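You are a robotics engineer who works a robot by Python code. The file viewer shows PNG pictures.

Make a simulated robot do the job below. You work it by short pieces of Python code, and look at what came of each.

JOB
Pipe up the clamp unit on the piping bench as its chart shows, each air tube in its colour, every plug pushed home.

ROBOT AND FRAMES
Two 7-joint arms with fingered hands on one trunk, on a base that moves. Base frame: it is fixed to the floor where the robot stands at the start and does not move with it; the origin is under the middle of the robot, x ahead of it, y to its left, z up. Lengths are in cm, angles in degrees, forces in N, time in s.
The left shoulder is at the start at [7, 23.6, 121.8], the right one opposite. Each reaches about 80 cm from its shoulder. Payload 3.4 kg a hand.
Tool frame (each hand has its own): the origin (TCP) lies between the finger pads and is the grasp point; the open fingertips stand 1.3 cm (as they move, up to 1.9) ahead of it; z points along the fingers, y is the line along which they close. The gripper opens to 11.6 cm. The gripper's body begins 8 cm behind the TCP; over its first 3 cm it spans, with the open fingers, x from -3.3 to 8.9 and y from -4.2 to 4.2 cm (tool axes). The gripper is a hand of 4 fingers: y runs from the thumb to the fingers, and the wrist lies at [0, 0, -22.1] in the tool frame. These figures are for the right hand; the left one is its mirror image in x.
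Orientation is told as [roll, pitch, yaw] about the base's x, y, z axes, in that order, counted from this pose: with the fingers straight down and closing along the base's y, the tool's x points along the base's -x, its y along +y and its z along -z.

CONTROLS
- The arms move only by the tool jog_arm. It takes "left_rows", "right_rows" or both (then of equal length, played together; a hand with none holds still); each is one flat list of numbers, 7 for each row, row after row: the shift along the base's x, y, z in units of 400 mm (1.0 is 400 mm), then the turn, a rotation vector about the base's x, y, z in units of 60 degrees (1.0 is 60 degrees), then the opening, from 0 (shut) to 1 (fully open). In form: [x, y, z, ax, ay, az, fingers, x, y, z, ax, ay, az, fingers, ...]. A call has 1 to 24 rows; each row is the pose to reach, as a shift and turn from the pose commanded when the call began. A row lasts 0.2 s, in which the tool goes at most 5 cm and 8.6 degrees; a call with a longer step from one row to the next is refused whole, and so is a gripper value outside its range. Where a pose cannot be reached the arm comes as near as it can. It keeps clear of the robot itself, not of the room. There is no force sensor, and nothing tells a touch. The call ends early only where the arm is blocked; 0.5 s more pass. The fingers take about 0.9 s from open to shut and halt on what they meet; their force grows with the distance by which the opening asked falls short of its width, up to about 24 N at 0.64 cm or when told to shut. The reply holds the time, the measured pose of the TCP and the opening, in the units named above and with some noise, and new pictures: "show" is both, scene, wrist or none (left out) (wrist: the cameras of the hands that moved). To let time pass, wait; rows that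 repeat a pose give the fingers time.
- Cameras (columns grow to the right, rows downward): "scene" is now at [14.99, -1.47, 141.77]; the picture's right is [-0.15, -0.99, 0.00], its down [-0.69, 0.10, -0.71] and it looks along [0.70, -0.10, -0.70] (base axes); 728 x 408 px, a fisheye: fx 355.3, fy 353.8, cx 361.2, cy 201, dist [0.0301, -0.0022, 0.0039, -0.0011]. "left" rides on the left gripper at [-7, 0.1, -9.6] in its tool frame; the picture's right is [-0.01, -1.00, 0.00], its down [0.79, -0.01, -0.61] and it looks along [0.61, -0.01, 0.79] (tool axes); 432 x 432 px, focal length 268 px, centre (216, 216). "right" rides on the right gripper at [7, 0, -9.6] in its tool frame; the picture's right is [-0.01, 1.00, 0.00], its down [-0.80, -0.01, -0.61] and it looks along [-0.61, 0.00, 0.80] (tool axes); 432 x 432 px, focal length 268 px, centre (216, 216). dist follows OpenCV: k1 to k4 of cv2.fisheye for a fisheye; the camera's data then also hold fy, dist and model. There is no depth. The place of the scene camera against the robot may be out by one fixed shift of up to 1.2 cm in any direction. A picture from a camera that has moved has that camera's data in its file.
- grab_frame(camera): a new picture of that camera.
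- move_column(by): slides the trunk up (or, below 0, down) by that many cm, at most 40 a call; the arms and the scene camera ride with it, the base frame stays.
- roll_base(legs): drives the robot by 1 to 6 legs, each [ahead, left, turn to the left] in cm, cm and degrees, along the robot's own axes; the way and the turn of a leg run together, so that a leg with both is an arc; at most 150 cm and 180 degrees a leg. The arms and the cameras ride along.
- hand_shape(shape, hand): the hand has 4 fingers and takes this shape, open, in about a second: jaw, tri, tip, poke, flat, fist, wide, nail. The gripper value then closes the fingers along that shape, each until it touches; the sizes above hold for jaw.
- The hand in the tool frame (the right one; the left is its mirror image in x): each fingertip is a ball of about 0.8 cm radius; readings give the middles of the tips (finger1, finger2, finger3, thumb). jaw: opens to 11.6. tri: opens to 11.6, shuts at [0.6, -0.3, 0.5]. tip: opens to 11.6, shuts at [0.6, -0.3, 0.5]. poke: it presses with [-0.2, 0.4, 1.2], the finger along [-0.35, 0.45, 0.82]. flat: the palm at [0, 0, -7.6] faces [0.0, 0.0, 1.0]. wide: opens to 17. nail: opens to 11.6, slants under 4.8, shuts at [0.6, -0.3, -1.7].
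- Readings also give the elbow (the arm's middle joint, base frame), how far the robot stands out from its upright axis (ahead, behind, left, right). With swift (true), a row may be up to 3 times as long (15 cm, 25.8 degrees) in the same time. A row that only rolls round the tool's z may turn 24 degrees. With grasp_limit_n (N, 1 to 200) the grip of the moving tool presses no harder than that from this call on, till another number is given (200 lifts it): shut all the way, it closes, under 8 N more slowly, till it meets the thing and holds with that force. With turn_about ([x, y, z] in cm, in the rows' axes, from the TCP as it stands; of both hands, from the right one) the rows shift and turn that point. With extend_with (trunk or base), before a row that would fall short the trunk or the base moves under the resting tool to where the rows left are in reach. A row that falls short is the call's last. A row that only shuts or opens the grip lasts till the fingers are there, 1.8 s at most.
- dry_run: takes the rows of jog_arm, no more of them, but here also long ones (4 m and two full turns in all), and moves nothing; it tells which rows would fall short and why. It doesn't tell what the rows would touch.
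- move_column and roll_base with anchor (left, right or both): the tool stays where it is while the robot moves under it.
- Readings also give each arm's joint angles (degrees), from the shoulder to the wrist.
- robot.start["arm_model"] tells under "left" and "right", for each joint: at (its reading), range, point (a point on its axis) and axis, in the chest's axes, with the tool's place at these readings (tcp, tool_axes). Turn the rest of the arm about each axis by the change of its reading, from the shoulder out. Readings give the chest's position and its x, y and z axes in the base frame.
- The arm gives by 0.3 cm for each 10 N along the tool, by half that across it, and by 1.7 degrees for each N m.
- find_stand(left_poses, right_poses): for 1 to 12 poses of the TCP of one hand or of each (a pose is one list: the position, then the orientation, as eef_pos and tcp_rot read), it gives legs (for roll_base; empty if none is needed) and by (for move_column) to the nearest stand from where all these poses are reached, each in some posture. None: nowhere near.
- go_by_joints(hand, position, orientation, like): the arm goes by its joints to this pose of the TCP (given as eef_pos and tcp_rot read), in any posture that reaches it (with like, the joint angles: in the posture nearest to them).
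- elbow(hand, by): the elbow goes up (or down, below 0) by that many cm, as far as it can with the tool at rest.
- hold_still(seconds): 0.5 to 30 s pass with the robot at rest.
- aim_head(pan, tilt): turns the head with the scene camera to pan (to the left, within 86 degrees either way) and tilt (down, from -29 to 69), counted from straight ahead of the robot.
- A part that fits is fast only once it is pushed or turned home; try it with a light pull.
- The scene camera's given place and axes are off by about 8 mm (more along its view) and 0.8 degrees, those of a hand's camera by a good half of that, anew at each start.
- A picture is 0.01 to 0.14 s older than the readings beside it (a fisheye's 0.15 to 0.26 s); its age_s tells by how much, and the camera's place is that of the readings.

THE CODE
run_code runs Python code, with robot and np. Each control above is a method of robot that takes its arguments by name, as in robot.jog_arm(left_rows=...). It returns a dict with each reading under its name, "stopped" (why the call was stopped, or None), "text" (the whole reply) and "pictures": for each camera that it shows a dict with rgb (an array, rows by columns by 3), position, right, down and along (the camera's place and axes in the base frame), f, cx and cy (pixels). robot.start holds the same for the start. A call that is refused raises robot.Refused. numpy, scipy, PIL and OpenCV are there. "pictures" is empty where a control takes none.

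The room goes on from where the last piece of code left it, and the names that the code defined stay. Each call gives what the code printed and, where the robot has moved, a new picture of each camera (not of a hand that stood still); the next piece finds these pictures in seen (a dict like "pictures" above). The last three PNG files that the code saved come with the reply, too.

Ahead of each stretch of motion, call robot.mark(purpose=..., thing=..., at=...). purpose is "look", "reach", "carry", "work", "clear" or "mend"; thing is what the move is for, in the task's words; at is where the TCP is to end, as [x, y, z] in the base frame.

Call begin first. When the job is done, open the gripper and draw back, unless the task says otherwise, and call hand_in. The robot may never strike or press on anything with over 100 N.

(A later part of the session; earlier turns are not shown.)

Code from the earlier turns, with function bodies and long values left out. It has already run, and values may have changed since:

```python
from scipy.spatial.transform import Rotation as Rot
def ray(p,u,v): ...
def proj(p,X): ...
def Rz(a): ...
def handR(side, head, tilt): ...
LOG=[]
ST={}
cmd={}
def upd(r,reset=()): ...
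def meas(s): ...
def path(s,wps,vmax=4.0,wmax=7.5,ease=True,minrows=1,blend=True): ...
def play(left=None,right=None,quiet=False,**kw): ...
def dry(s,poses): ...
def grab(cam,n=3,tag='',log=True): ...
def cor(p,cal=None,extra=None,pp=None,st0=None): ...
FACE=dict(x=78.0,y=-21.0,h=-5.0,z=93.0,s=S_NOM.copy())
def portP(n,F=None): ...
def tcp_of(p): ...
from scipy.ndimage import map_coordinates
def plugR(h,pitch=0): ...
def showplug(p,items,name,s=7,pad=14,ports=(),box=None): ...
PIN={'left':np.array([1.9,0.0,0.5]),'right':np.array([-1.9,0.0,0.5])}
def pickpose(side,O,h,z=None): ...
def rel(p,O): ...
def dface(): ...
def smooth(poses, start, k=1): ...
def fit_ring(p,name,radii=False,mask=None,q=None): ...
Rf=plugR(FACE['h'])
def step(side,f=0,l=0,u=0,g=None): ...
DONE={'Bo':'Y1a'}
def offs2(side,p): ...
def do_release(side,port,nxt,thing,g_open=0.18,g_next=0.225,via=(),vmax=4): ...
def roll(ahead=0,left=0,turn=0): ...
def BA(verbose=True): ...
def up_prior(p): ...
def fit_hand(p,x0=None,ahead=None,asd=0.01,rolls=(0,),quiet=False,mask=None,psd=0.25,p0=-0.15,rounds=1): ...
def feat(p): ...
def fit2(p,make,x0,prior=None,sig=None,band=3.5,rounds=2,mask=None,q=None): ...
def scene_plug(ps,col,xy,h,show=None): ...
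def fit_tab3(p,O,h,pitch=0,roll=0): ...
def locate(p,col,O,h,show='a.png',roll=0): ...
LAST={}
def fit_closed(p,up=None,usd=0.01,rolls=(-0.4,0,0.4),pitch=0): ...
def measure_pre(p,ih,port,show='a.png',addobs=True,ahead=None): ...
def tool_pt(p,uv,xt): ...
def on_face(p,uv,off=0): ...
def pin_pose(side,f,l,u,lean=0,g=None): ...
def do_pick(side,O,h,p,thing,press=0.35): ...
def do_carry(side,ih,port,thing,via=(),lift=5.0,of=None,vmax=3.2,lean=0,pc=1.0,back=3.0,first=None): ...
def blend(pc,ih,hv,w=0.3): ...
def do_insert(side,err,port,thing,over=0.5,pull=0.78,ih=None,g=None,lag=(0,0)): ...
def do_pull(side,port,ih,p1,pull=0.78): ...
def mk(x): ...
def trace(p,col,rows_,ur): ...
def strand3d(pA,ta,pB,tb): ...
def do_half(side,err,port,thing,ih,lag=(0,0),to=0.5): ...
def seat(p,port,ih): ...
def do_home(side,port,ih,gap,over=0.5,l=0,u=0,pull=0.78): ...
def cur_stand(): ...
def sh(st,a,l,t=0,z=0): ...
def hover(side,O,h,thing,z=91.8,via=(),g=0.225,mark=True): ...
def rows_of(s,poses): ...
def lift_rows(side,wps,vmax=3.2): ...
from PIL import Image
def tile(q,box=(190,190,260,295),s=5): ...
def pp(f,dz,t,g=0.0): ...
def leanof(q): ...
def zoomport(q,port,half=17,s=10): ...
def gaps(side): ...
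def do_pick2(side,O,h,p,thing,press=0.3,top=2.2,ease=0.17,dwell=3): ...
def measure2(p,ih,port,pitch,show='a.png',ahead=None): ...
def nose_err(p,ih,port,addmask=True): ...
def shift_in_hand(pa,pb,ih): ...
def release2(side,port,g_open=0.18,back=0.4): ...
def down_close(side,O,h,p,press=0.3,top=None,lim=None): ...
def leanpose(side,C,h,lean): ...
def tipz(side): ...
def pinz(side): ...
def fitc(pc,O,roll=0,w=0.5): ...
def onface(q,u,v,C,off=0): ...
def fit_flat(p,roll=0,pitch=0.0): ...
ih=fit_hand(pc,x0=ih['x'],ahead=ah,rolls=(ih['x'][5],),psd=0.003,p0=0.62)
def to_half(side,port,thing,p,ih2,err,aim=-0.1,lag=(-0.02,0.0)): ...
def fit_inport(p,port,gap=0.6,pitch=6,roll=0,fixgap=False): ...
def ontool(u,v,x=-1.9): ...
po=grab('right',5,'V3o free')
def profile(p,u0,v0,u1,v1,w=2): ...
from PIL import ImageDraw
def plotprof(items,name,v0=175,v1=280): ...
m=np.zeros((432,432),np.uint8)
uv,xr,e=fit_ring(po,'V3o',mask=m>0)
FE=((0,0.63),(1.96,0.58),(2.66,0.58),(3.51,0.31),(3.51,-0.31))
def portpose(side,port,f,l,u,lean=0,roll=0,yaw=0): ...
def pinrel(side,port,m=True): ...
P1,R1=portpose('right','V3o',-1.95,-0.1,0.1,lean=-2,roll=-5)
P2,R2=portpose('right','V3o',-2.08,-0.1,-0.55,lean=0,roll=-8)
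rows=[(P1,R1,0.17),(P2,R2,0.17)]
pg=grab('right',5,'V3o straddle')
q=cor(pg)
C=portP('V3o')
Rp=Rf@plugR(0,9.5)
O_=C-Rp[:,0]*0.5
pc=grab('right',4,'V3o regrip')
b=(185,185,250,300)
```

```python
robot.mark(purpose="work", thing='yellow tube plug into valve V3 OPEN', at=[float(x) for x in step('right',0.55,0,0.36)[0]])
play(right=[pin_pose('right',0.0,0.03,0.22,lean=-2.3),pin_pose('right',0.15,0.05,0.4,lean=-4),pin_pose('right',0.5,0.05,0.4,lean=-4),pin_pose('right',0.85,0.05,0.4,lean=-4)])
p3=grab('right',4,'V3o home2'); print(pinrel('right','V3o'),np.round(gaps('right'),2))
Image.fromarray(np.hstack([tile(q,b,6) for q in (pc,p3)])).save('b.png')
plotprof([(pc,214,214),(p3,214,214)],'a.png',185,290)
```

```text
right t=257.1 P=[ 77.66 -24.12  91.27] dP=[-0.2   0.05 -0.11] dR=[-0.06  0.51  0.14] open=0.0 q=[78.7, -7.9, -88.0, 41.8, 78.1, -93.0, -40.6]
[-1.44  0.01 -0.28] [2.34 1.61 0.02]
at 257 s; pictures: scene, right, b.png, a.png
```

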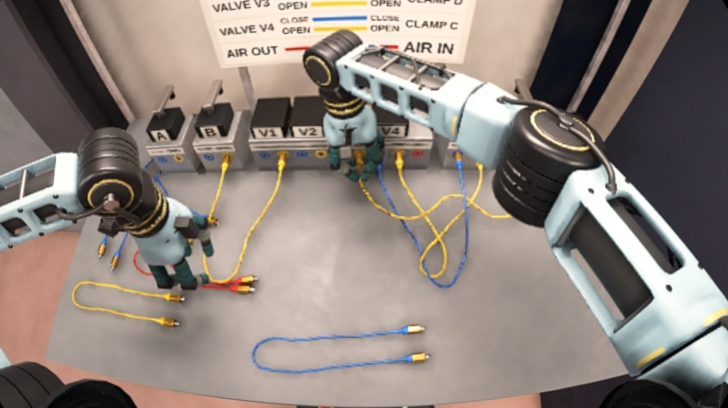

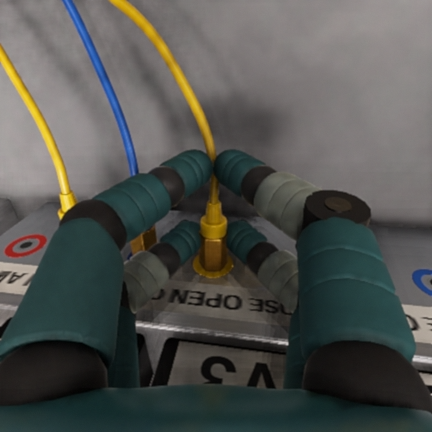

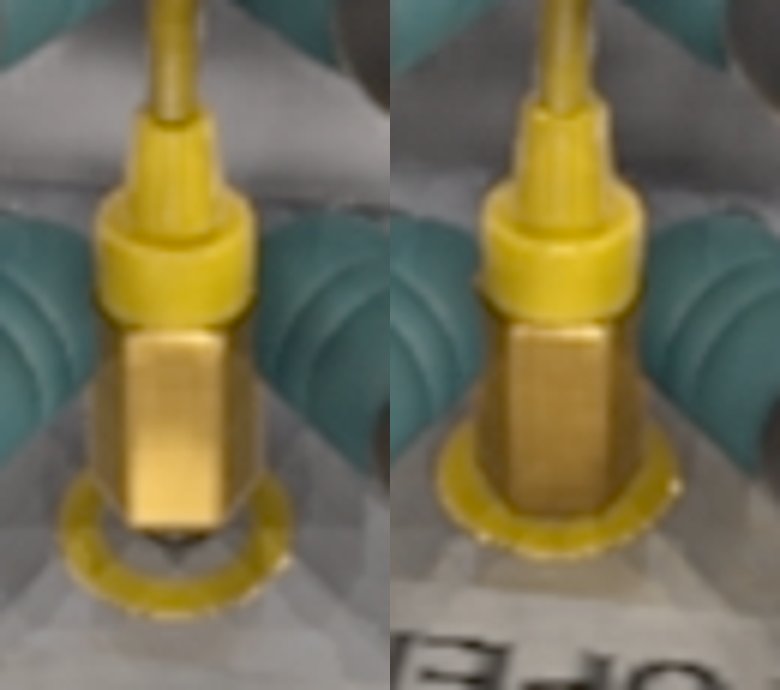

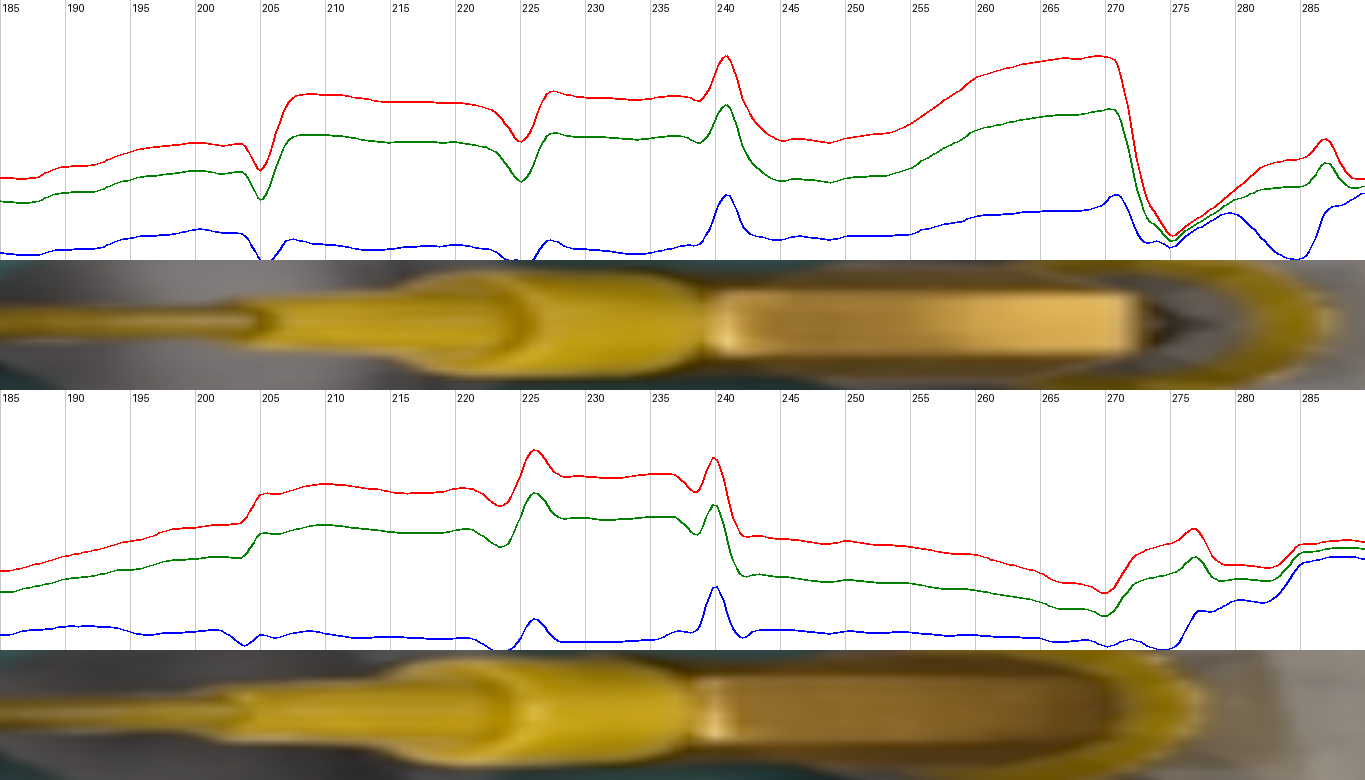

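```python
play(right=[step('right',0.2,0,0.08),step('right',0.4,0,0.08)]); p4=grab('right',4,'V3o home3'); print(pinrel('right','V3o'),np.round(gaps('right'),2))
play(right=[step('right',-0.5),step('right',-0.9)]); p5=grab('right',4,'V3o pull2'); print(pinrel('right','V3o'),np.round(gaps('right'),2))
Image.fromarray(np.hstack([tile(q,b,6) for q in (p3,p4,p5)])).save('b.png')
plotprof([(p4,214,214),(p5,214,214)],'a.png',185,290)
```

```text
right t=257.9 P=[ 77.72 -24.21  91.3 ] dP=[-0.54 -0.01 -0.16] dR=[0.05 0.6  0.23] open=0.0 q=[78.7, -9.1, -87.9, 39.3, 78.1, -92.9, -42.0]
[-1.37 -0.07 -0.25] [2.34 1.61 0.02]
right t=258.8 P=[ 77.56 -24.21  91.29] dP=[ 0.2  -0.09 -0.17] dR=[0.02 0.2  0.23] open=0.0 q=[78.7, -6.2, -87.8, 45.5, 77.6, -93.2, -38.8]
[-1.53 -0.08 -0.25] [2.34 1.61 0.02]
at 259 s; pictures: scene, b.png, a.png
```

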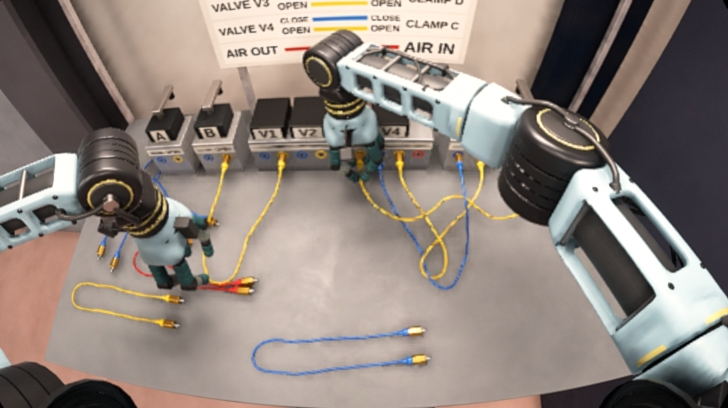

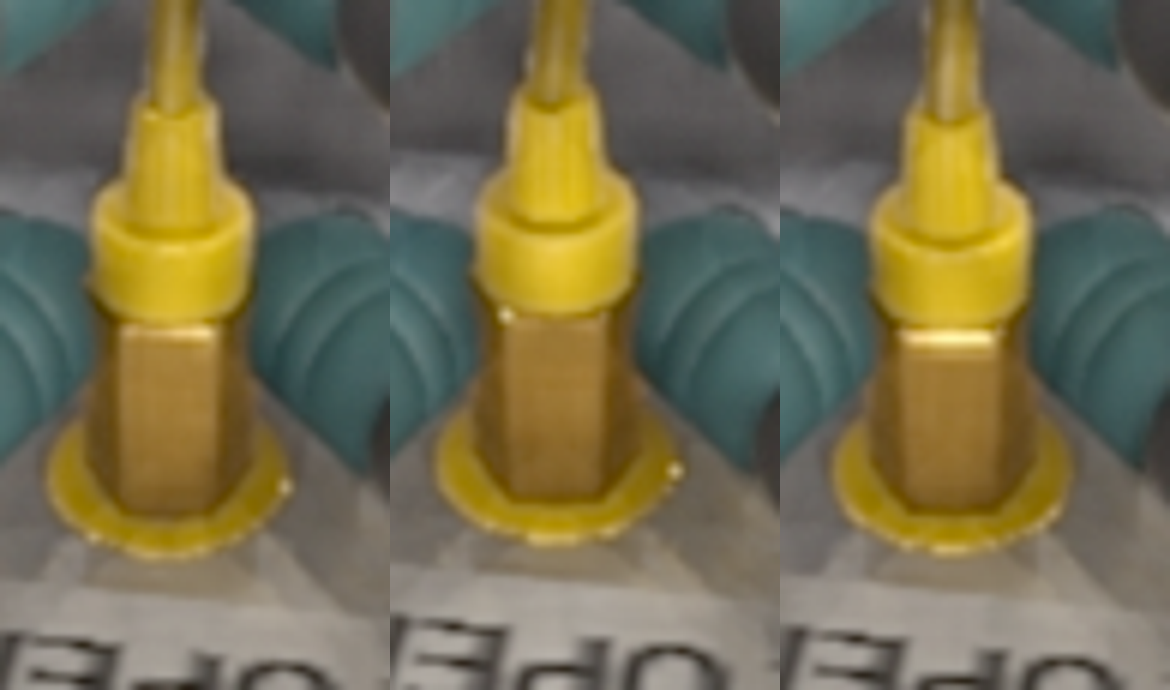

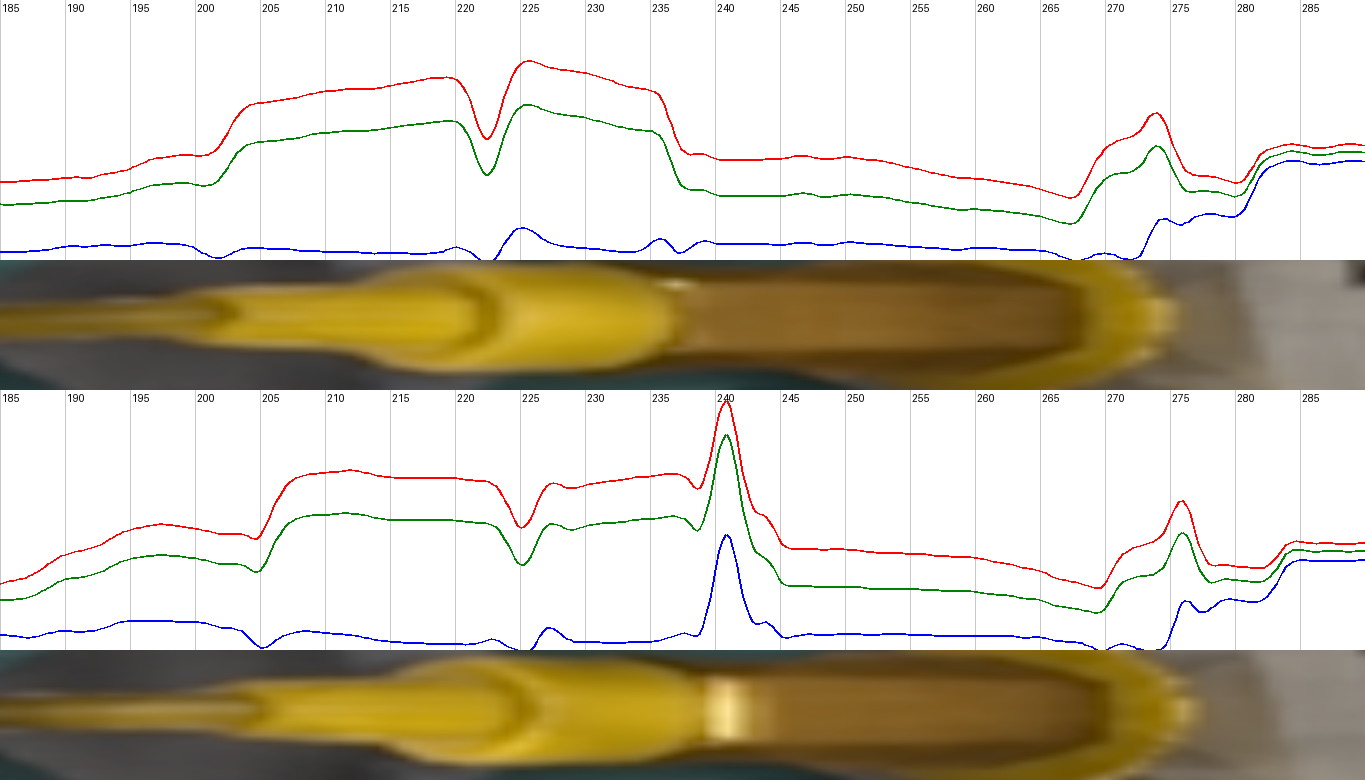

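```python
DONE['V3o']=True
robot.mark(purpose="clear", thing="plug in V3 OPEN", at=[float(x) for x in step('right',-1.5,0,3.6)[0]])
play(right=[step('right',0.25,0,0,0.17),step('right',0.15,0.1,0.8,0.17),step('right',-0.4,0.25,2.2,0.17),step('right',-1.8,0.3,3.8,0.17)],quiet=True)
ps=grab('scene',4,'V3o done')
Oa,ha=scene_plug(ps,'b',[48.9,-31.0],-90); Ob,hb=scene_plug(ps,'b',[44.5,-31.0],-90)
Pl,Rl=pickpose('left',Oa,ha,z=91.8)
rr=smooth(path('right',[(np.array([68,-32,97.]),handR('right',-25,0),0.2),(np.array([57,-48,96.5]),handR('right',-85,0),0.225)],vmax=4,wmax=8),cmd['right']['P'])
ll=smooth(path('left',[(np.array([52,-16,95.5]),handR('left',-91,0),0.225),(Pl,Rl,0.225)],vmax=3.6,wmax=8),cmd['left']['P'])
ll=[ll[0]]*0+[(cmd['left']['P'],cmd['left']['R'],0.225)]*max(0,len(rr)-len(ll)+1)+ll
print(len(rr),len(ll)); print(dry('right',rr)); print(dry('left',ll))
robot.mark(purpose="reach", thing="blue tube plug (front tube, far plug)", at=[float(x) for x in Pl])
play(left=ll,right=rr)
p=grab('left',4,'B1a near'); O,h=locate(p,'b',Oa,ha)
```

```text
scene plug [ 48.82 -30.95  86.62] -91.1 0.14
scene plug [ 44.45 -31.    86.62] -89.7 0.13
12 13
every row is in reach
right fingertips at the last pose, as now bent (base frame): [[58.8, -46.0, 96.1], [59.0, -49.8, 96.1], [55.4, -50.1, 96.1], [55.1, -46.3, 96.1]]
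every row is in reach
left fingertips at the last pose, as now bent (base frame): [[46.8, -25.9, 91.4], [46.7, -29.7, 91.4], [50.9, -29.8, 91.4], [51.0, -26.0, 91.5]]
left t=264.0 P=[ 48.96 -27.92  91.9 ] dP=[ 0.07 -0.29  0.1 ] dR=[ 0.2  -0.1   0.02] open=2.59 q=[97.6, 2.2, -108.8, 118.7, -92.4, 70.3, 119.8]
right t=264.0 P=[ 57.07 -48.27  96.47] dP=[ 0.07 -0.27 -0.03] dR=[-0.19 -0.12 -0.2 ] open=2.71 q=[70.7, 74.1, -76.5, 134.8, 82.4, -90.2, 50.0]
plug [ 48.99 -31.09  86.66] heading -89.7 pitch 1.2 roll 3 err 0.351 rel [ 1.2   0.25 -4.79] [np.float64(1.2), np.float64(1.2)]
at 264 s; pictures: scene, right, left, a.png
```

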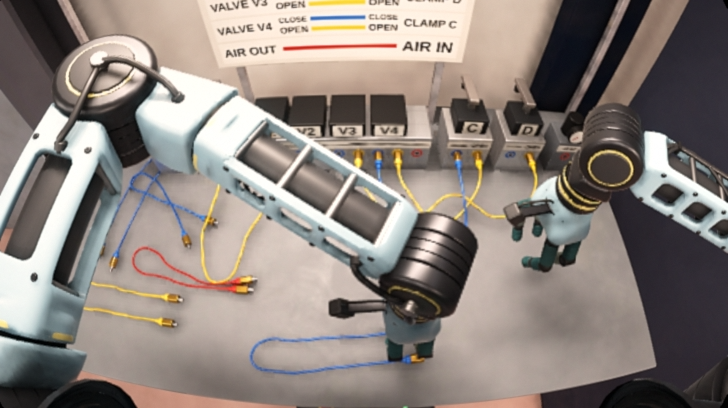

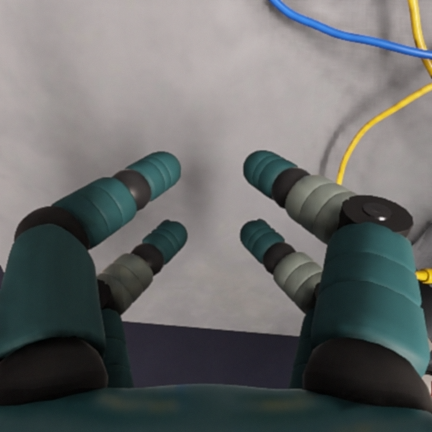

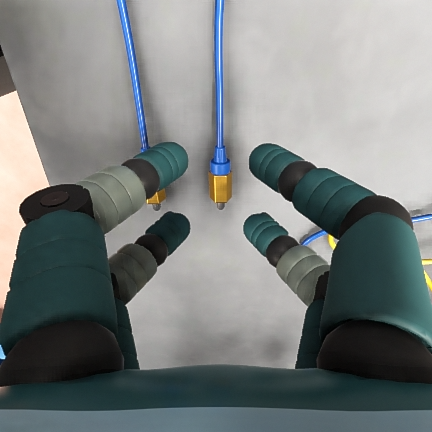

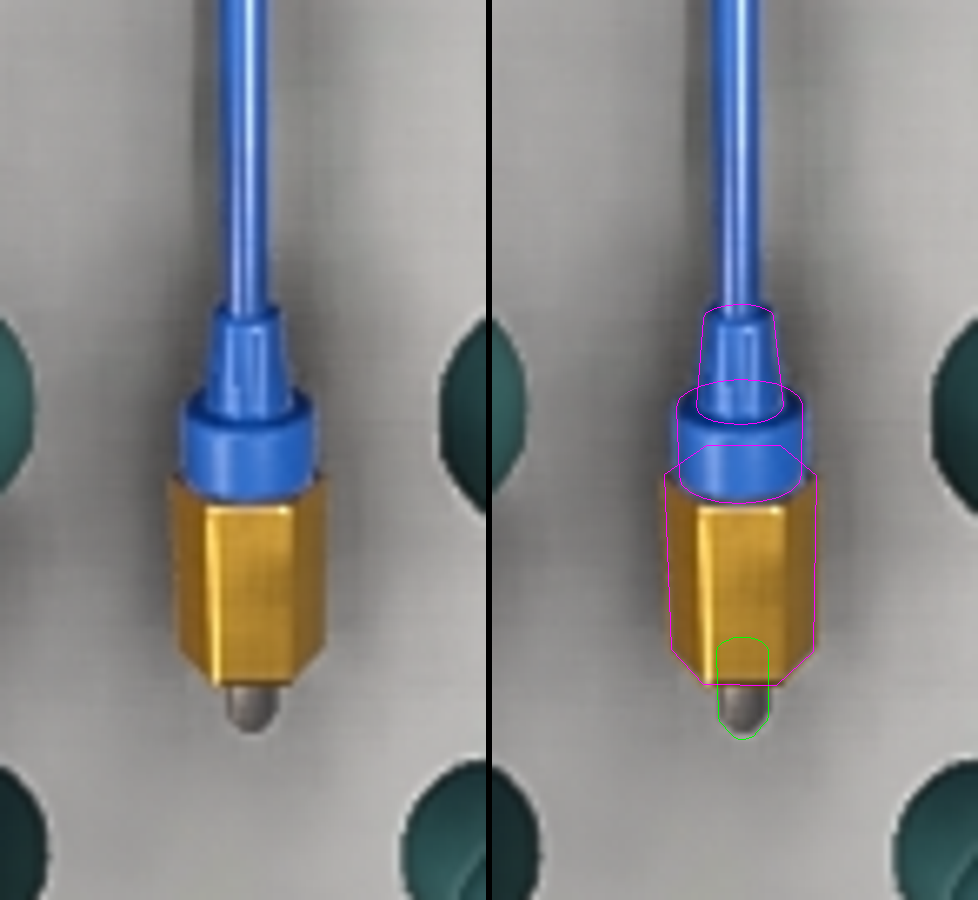

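```python
def vgap(p):
    """visible gap between the front fingertips, px"""
    f=p['rgb'].astype(float); teal=((f[...,1]>f[...,0]*1.15+2)&(f[...,2]>f[...,0]*1.05)&(f[...,1]>f[...,2]*0.88)); best=99
    for v in range(222,246):
        r=teal[v,185:250]; L=np.where(r[:28])[0]; R=np.where(r[32:])[0]
        if len(L) and len(R): best=min(best,R.min()+32-L.max()-1)
    return best
def pick3(side,O,h,p,thing,lim=10,press=0.3,top=2.2,roll=None):
    robot.mark(purpose="reach", thing=thing, at=[float(x) for x in pickpose(side,O,h,z=87.4)[0]])
    down_close(side,O,h,p,press=press,top=top,lim=lim)
    for k in range(2):
        if gaps(side)[0]>2.72 or gaps(side)[1]>1.95:
            play(**{side:[step(side,0,0,0.08*k)]*2}); print('dwell',ST[side+'_fingertips'],np.round(gaps(side),2))
    pc=grab(side,4,thing+' closed'); print('pin z %.2f'%pinz(side),'vgap',vgap(pc))
    f=fit_flat(pc,LAST['roll'] if roll is None else roll); hv=rel(pc,O); print('hover-based',hv)
    return pc,f,hv
print([(q['id'],q['tag'][-14:],vgap(q)) for q in LOG if q['cam']!='scene' and any(k in q['tag'] for k in ('pre','closed'))])
pc,ih,hv=pick3('left',O,h,p,'blue tube plug (front tube, far plug)')
showplug(pc,[ih['it']],'a.png',pad=20)
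```

```text
[(16, ' regrip closed', np.int64(23)), (19, 'Bo pre', np.int64(21)), (28, 'ir tube closed', np.int64(27)), (29, 'V1o pre', np.int64(21)), (39, 't pile) closed', np.int64(24)), (40, 'Co pre', np.int64(24)), (46, 't pile) closed', np.int64(25)), (47, 'Cc pre', np.int64(25)), (54, 'ir tube closed', np.int64(28)), (55, 'V4o pre', np.int64(21)), (63, 'ir tube closed', np.int64(29)), (64, 'V4c pre', np.int64(25)), (73, 'B4b closed2', np.int64(28)), (74, 'V4c pre', np.int64(17)), (81, ' right) closed', np.int64(34)), (82, 'Y3b closed2', np.int64(21)), (87, 'Do pre', np.int64(20)), (100, 'p anew) closed', np.int64(28)), (101, 'Do pre', np.int64(4)), (103, 'p anew) closed', np.int64(22)), (104, 'Do pre', np.int64(21)), (113, 'ow tube closed', np.int64(22)), (116, 'V3o pre', np.int64(19)), (122, 'Y3a closed', np.int64(21)), (123, '3a lean closed', np.int64(23)), (124, 'a lean closed2', np.int64(23)), (125, 'Y3a pressed 6N', np.int64(24)), (126, '3a pressed 16N', np.int64(23)), (127, 'closed upright', np.int64(23)), (128, 'V3o pre', np.int64(21)), (131, 'V3o pre2', np.int64(18))]
left t=266.7 P=[ 49.08 -27.77  87.44] dP=[ 0.01 -0.37  0.44] dR=[ 0.05 -0.19  0.02] open=0.35 q=[93.1, 1.1, -114.7, 116.0, -98.5, 66.4, 121.5]
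tips [[-1.82, 0.74, 0.55], [1.82, 1.42, 0.45], [1.95, -1.5, 0.46], [-1.86, -0.86, 0.66]] [ 2.92  1.6  -0.04]
left t=267.6 P=[ 49.07 -27.78  87.46] dP=[-0.   -0.38  0.46] dR=[ 0.35 -0.19 -0.08] open=0.05 q=[93.1, 1.0, -114.6, 115.8, -98.2, 66.5, 121.3]
dwell [[-1.82, 0.74, 0.55], [1.83, 1.16, 0.4], [1.85, -1.29, 0.44], [-1.95, -0.7, 0.57]] [ 2.45  1.44 -0.07]
pin z 86.95 vgap 21
flat: ahead 1.32 left 0.03 up -0.25 yaw -0.8 pitch -0.0 roll 1 err 0.398
hover-based [ 1.54 -0.05 -0.21]
at 268 s; pictures: scene, left, a.png
```

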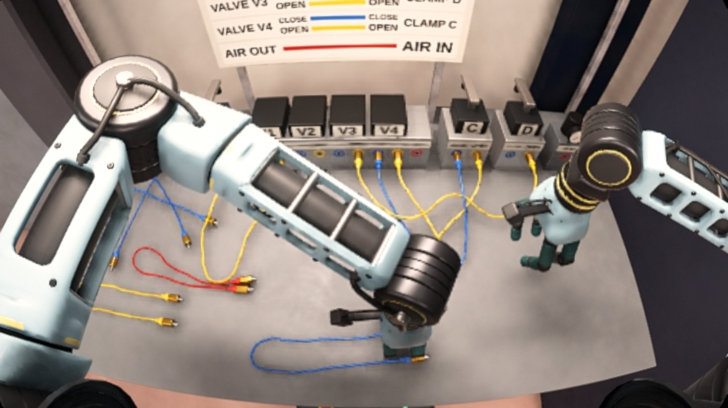

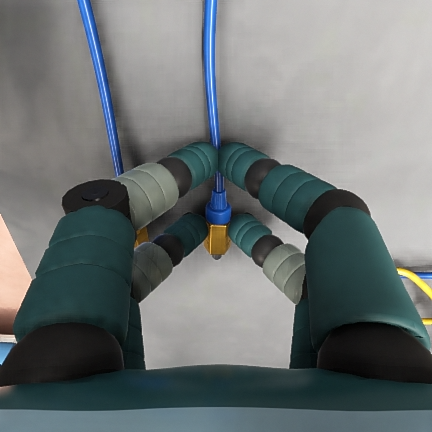

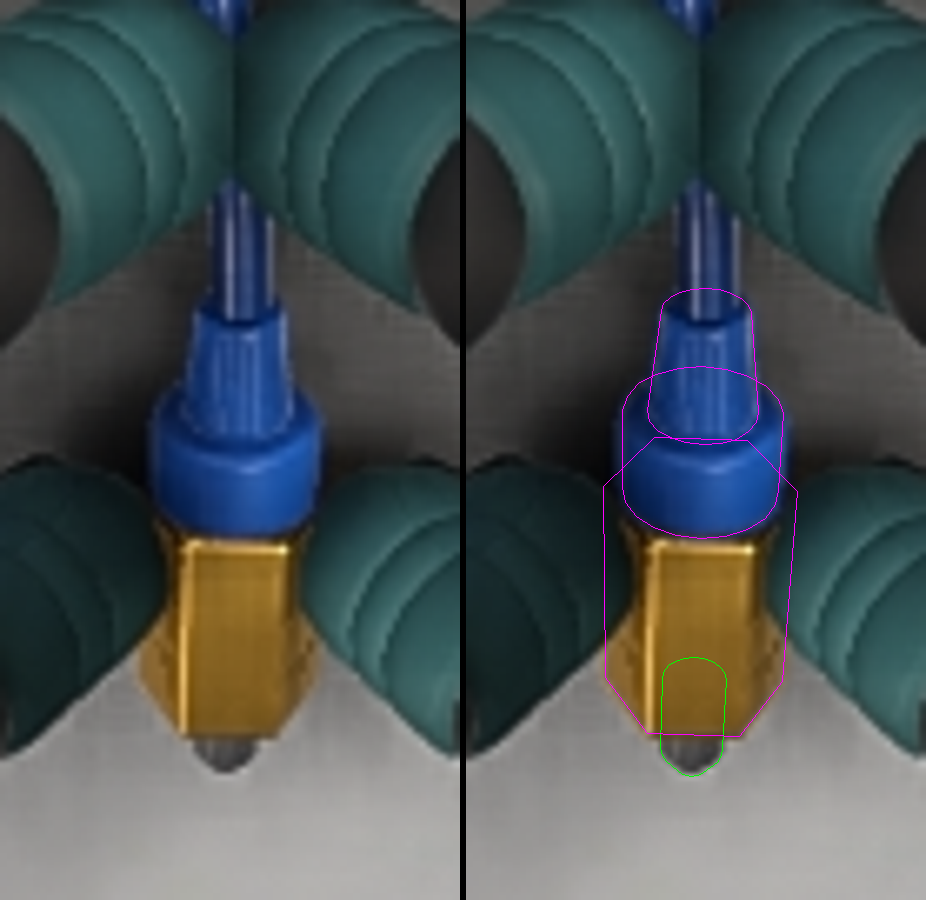

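```python
robot.mark(purpose="reach", thing="blue tube plug (front tube, near plug): shape the waiting hand", at=[float(x) for x in cmd['right']['P']])
r=robot.hand_shape(shape='nail',hand='right'); upd(r); cmd['right']['g']=1.0; print(r['right_fingertips'],r['right_opening'])
play(right=[step('right',g=0.21)]); print(ST['right_fingertips'],ST['right_opening'])
pn=grab('right',4,'nail open')
Image.fromarray(tile(pn,(30,120,400,390),3)).save('a.png')
```

```text
[[1.93, 6.41, 0.5], [-1.99, 6.45, 0.45], [-1.87, -6.36, 0.44], [1.91, -6.51, 0.5]] 11.39
right t=270.6 P=[ 57.04 -48.26  96.51] dP=[ 0.04 -0.26  0.01] dR=[-0.19 -0.12 -0.2 ] open=2.49 q=[70.7, 74.0, -76.5, 134.8, 82.4, -90.2, 50.0]
[[1.86, 2.09, -1.78], [-1.95, 2.09, -1.76], [-1.93, -1.98, -1.79], [1.89, -2.01, -1.7]] 2.49
at 271 s; pictures: scene, a.png
```

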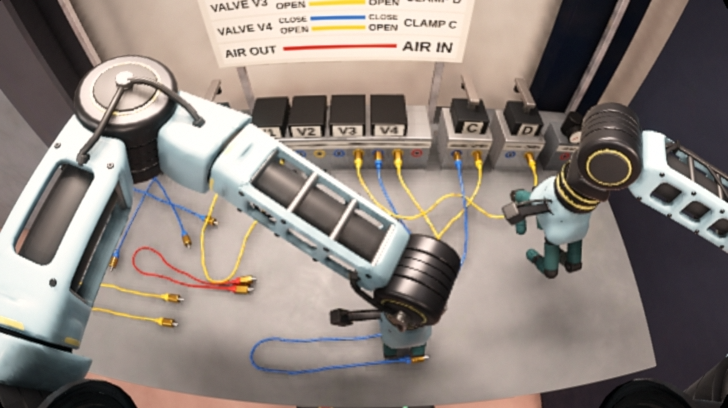

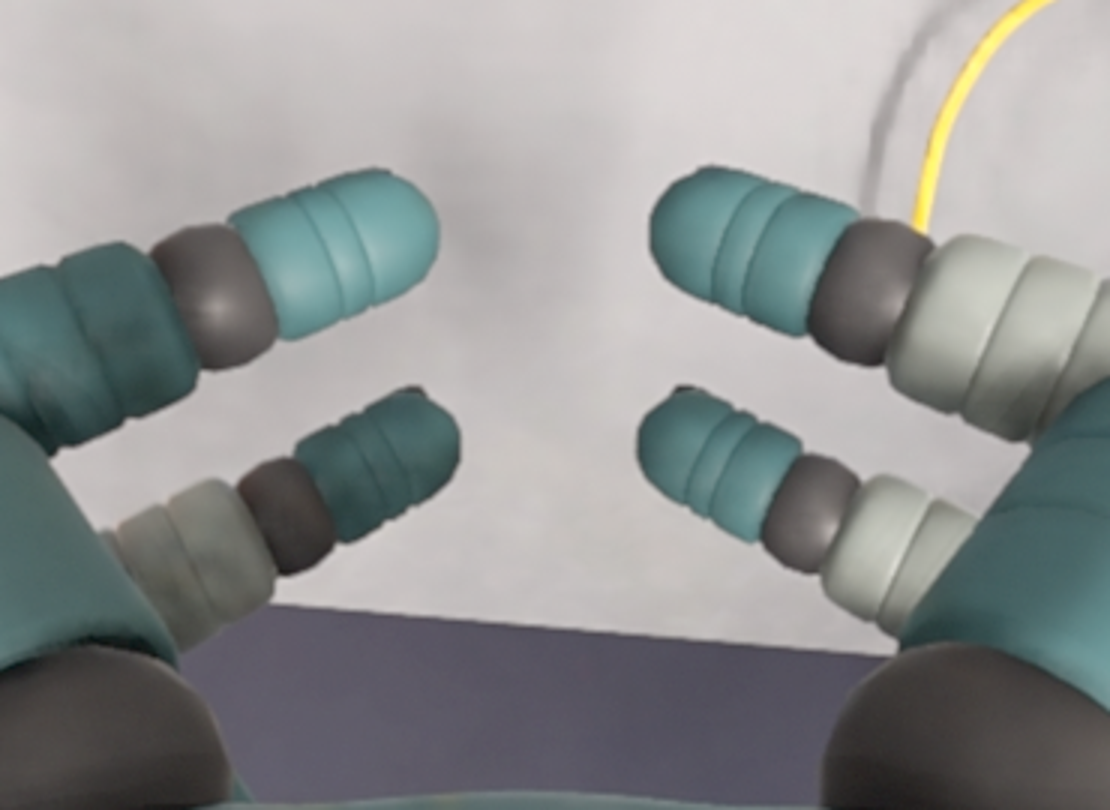

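```python
q=cor(pn); P,R=tcp_of(pn)
def ontool(u,v,x=-1.9):
    o,d=ray(q,u,v); o=R.T@(o-P); d=R.T@d; return o+d*((x-o[0])/d[0])
T=lambda X,Y:(30+X/3,120+Y/3)
for n,uv,x in (('tipL',T(412,440),-1.9),('dipL',T(285,515),-1.9),('midL',T(150,575),-1.9),('nailL',T(424,389),-1.9),('tipR',T(686,438),-1.9),('dipR',T(812,513),-1.9),('midR',T(940,570),-1.9),('nailR',T(675,388),-1.9),('rtipL',T(378,232),1.9),('rdipL',T(212,298),1.9),('rtipR',T(712,230),1.9),('rdipR',T(872,292),1.9)):
    print(n,ontool(*uv,x))
Image.fromarray(np.hstack([tile(pn,(140,235,200,295),9),tile(pn,(230,235,290,295),9)])).save('a.png')
Image.fromarray(np.hstack([tile(p,(145,200,205,260),9),tile(p,(230,200,290,260),9)])).save('b.png')
```

```text
tipL [-1.9  -2.03 -1.45]
dipL [-1.9  -3.57 -2.78]
midL [-1.9  -5.05 -3.69]
nailL [-1.9  -1.99 -0.37]
tipR [-1.9   2.05 -1.46]
dipR [-1.9   3.58 -2.83]
midR [-1.9   4.97 -3.71]
nailR [-1.9   2.01 -0.4 ]
rtipL [ 1.9  -1.95 -1.6 ]
rdipL [ 1.9  -3.5  -2.86]
rtipR [ 1.9   2.02 -1.64]
rdipR [ 1.9   3.53 -2.88]
at 271 s; pictures: a.png, b.png
```

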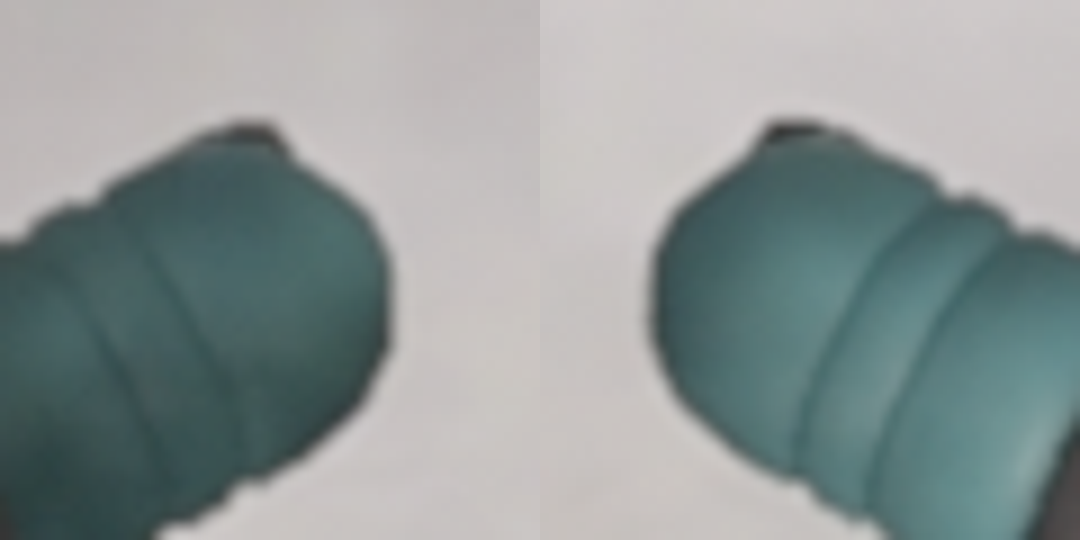

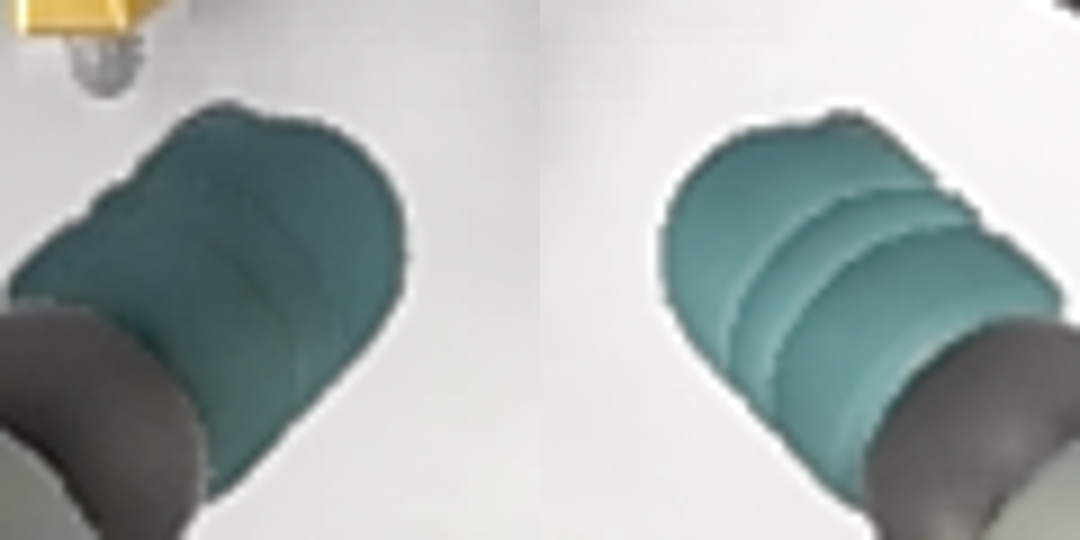

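```python
pc2=grab('left',4,'B1a closed later'); print(shift_in_hand(pc,pc2,ih),vgap(pc2))
ih=fit_hand(pc2,x0=ih['x'],ahead=1.41,rolls=(ih['x'][5],),psd=0.003,p0=-0.1)
P0,R0=cmd['left']['P'].copy(),cmd['left']['R']
first=[(P0+[0,0,z],R0,0.0) for z in (0.4,1.0,2.2)]
via=[(P0+[1.0,0.2,5.0],Rz(5)@R0,0.0),(np.array([57,-24.5,93.]),handR('left',-58,0),0.0),(np.array([66,-21,92.8]),handR('left',-20,0),0.0)]
p=do_carry('left',ih,'V3c','blue tube plug to valve V3 CLOSE',via=via,lift=0,lean=0.5,pc=0,back=2.5,first=first)
if p is not None:
    b=(188,165,248,295); Image.fromarray(np.hstack([tile(q,b,6) for q in (pc2,p)])).save('b.png'); print(vgap(p))
    ih2,err=measure2(p,ih,'V3c',-1.0)
```

```text
(array([0., 0.]), 1.0) 21
in hand: ahead 1.40 left 0.03 up -0.35 yaw -0.5 pitch -1.0 roll 0  err 0.422 nose [ 2.4   0.01 -0.39]
left t=274.9 P=[ 75.58 -20.54  91.87] dP=[-0.07 -0.08  0.12] dR=[0.53 0.26 0.02] open=0.03 q=[93.6, 16.6, -109.5, 79.6, -83.5, 72.6, 152.3]
tips [[-1.82, 0.74, 0.55], [1.83, 1.16, 0.4], [1.85, -1.29, 0.44], [-1.95, -0.7, 0.57]]
20
in hand: ahead 1.40 left 0.02 up -0.36 yaw -1.3 pitch -1.0 roll -1  err 0.411 nose [ 2.4  -0.03 -0.4 ]
ring off [-0.   -0.02] fit 0.4 nose rel port (fwd,left,up) [-1.21 -0.12  0.07] plug yaw/pitch vs face [-0.78 -0.75]
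at 275 s; pictures: scene, left, b.png, a.png
```

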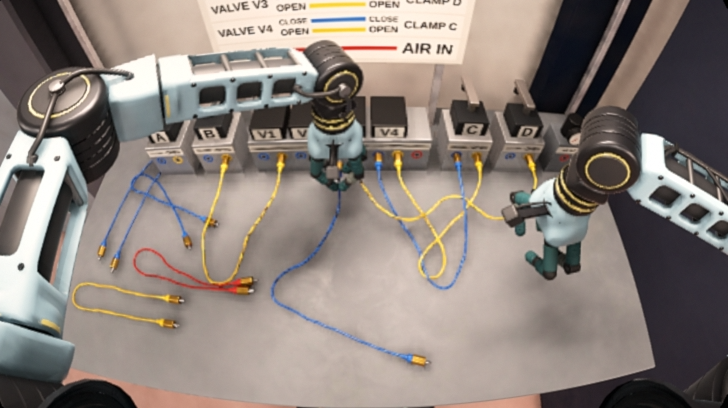

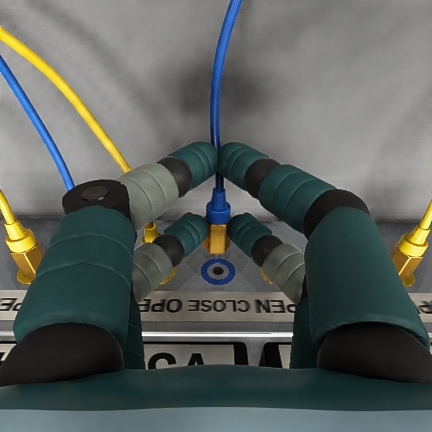

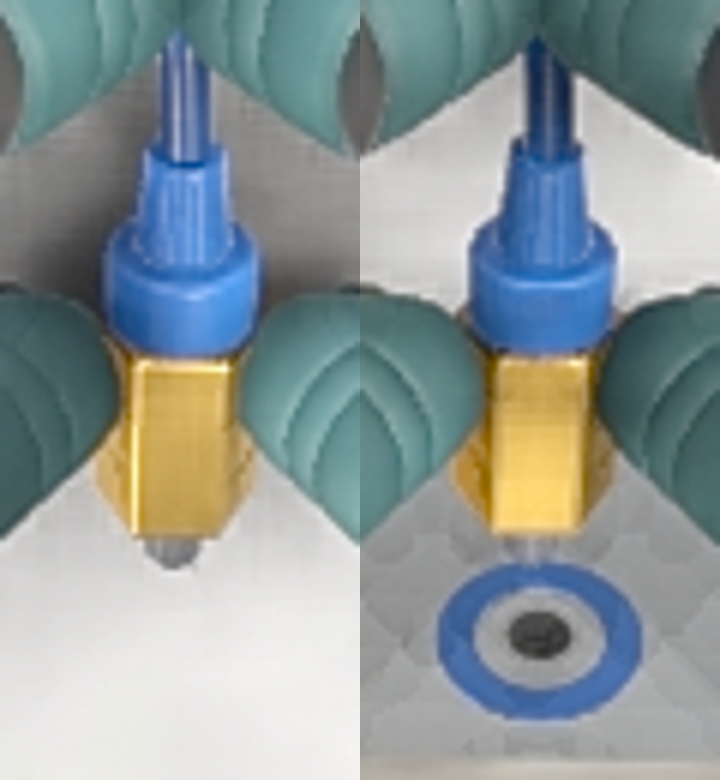

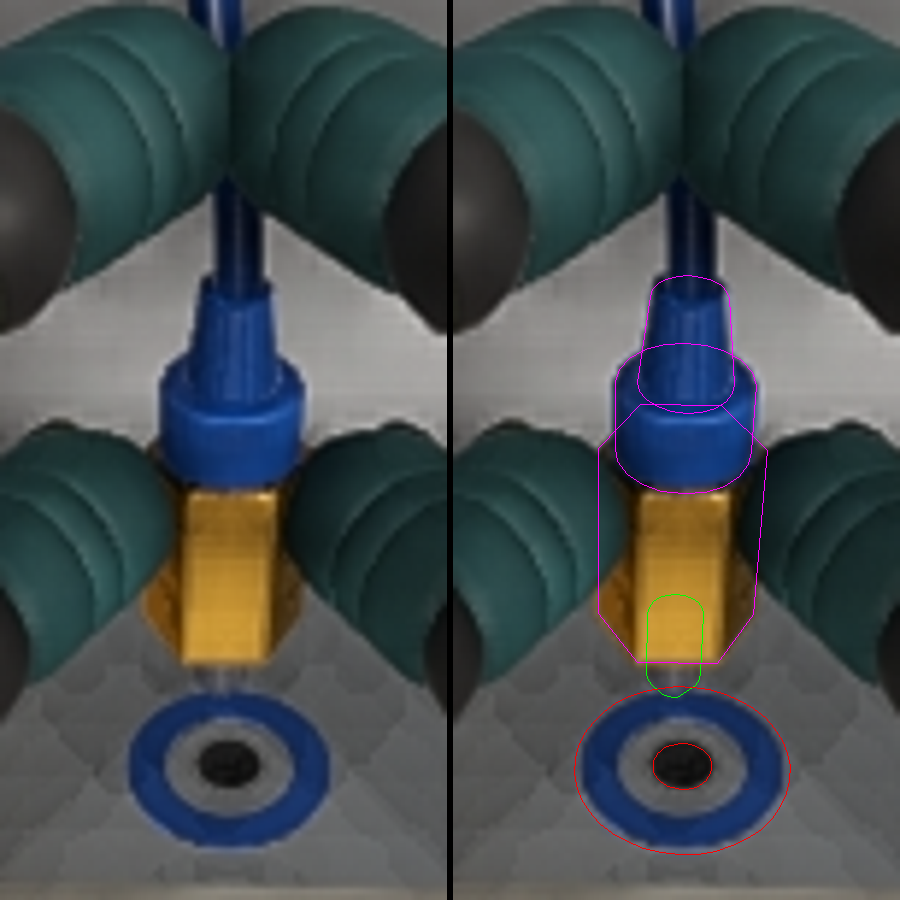

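```python
p1,g1,good=to_half('left','V3c','blue tube plug into valve V3 CLOSE',p,ih2,err,aim=0.0,lag=(0.02,0.0)); print(good,vgap(p1))
```

```text
left t=276.6 P=[ 76.51 -20.53  91.81] dP=[-0.08 -0.13  0.12] dR=[ 0.52  0.16 -0.08] open=0.03 q=[93.2, 15.6, -109.3, 76.9, -83.1, 72.9, 150.5]
mouth [-0.39 -0.13  0.03] slip (array([0., 0.]), 0.99)
left t=277.5 P=[ 77.37 -20.5   91.87] dP=[-0.23 -0.11  0.2 ] dR=[0.53 0.26 0.02] open=0.03 q=[92.5, 14.4, -108.9, 73.2, -82.5, 73.4, 148.1]
half: nose [ 0.56 -0.02 -0.01] slip px (array([ 0.  , -0.75]), 0.99) gap 0.55 [ 2.45  1.44 -0.07]
True 20
at 278 s; pictures: scene, left, b.png
```

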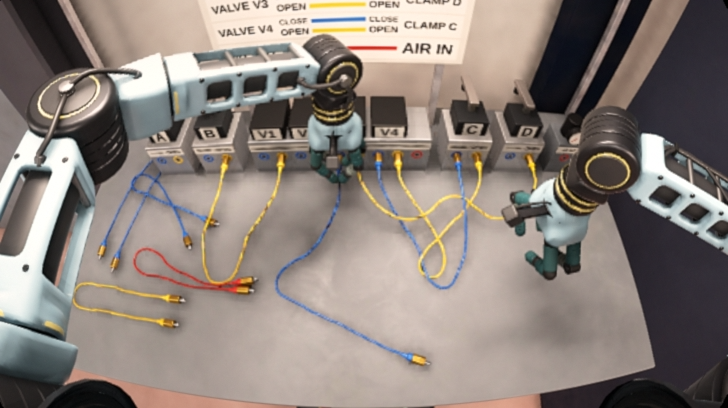

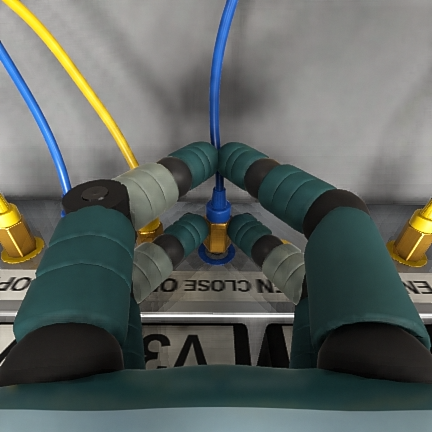

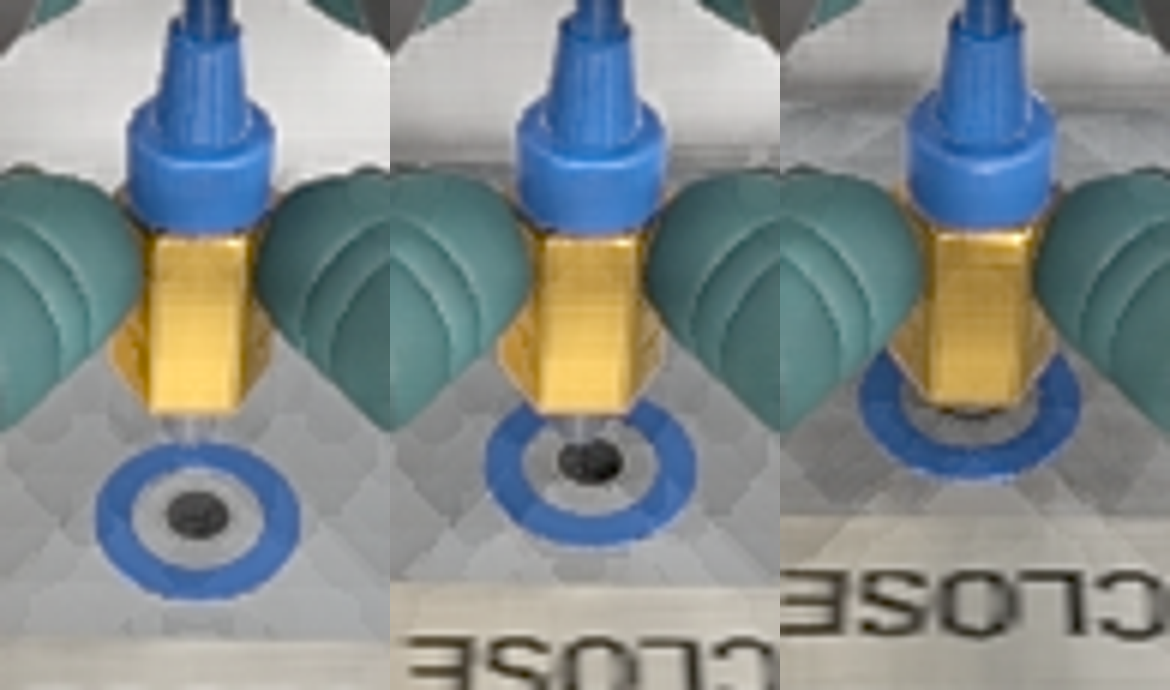

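```python
def home2(side,port,ih,gap,pref,over=0.4,l=0,u=0,lim=None,box=(185,175,250,300)):
    kw=dict(grasp_limit_n=lim) if lim else {}
    play(**{side:[step(side,f,l,u) for f in (gap*0.55,gap+0.1,gap+over)]},**kw); p1=grab(side,3,port+' home')
    g1=seat(p1,port,ih)[0]; s=shift_in_hand(pref,p1,ih); print('pushed: gap %.2f'%g1,'pin',pinrel(side,port),'slip',s,np.round(gaps(side),2))
    if g1>0.12 or gaps(side)[0]<2.05 or abs(s[0][1])>6:
        print('NOT HOME?'); Image.fromarray(np.hstack([tile(q,box,6) for q in (pref,p1)])).save('a.png'); return False
    d=(meas(side)[0]-cmd[side]['P'])@Rf[:,0]; pull=-d+0.42
    play(**{side:[step(side,-pull*0.55),step(side,-pull)]}); p2=grab(side,3,port+' pull')
    g2=seat(p2,port,ih)[0]; s=shift_in_hand(p1,p2,ih); print('pulled: gap %.2f'%g2,'pin',pinrel(side,port),'slip',s,np.round(gaps(side),2))
    Image.fromarray(np.hstack([tile(q,box,6) for q in (pref,p1,p2)])).save('a.png')
    return g2<0.12
ok=home2('left','V3c',ih2,g1,p1); print(ok)
```

```text
left t=278.5 P=[ 78.12 -20.62  91.82] dP=[-0.43 -0.15  0.15] dR=[0.23 0.38 0.02] open=0.03 q=[91.9, 13.0, -108.6, 69.7, -82.0, 73.8, 146.0]
pushed: gap 0.02 pin [-1.23  0.03  0.42] slip (array([ 0.25, -6.  ]), 0.97) [ 2.38  1.49 -0.1 ]
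left t=279.4 P=[ 77.93 -20.67  91.95] dP=[ 0.21 -0.27  0.28] dR=[ 0.3  -0.12 -0.08] open=0.03 q=[92.6, 14.4, -108.8, 72.8, -82.8, 73.3, 147.9]
pulled: gap 0.02 pin [-1.42 -0.04  0.57] slip (array([-0.75,  3.75]), 0.98) [ 2.38  1.49 -0.1 ]
True
at 279 s; pictures: scene, left, a.png
```

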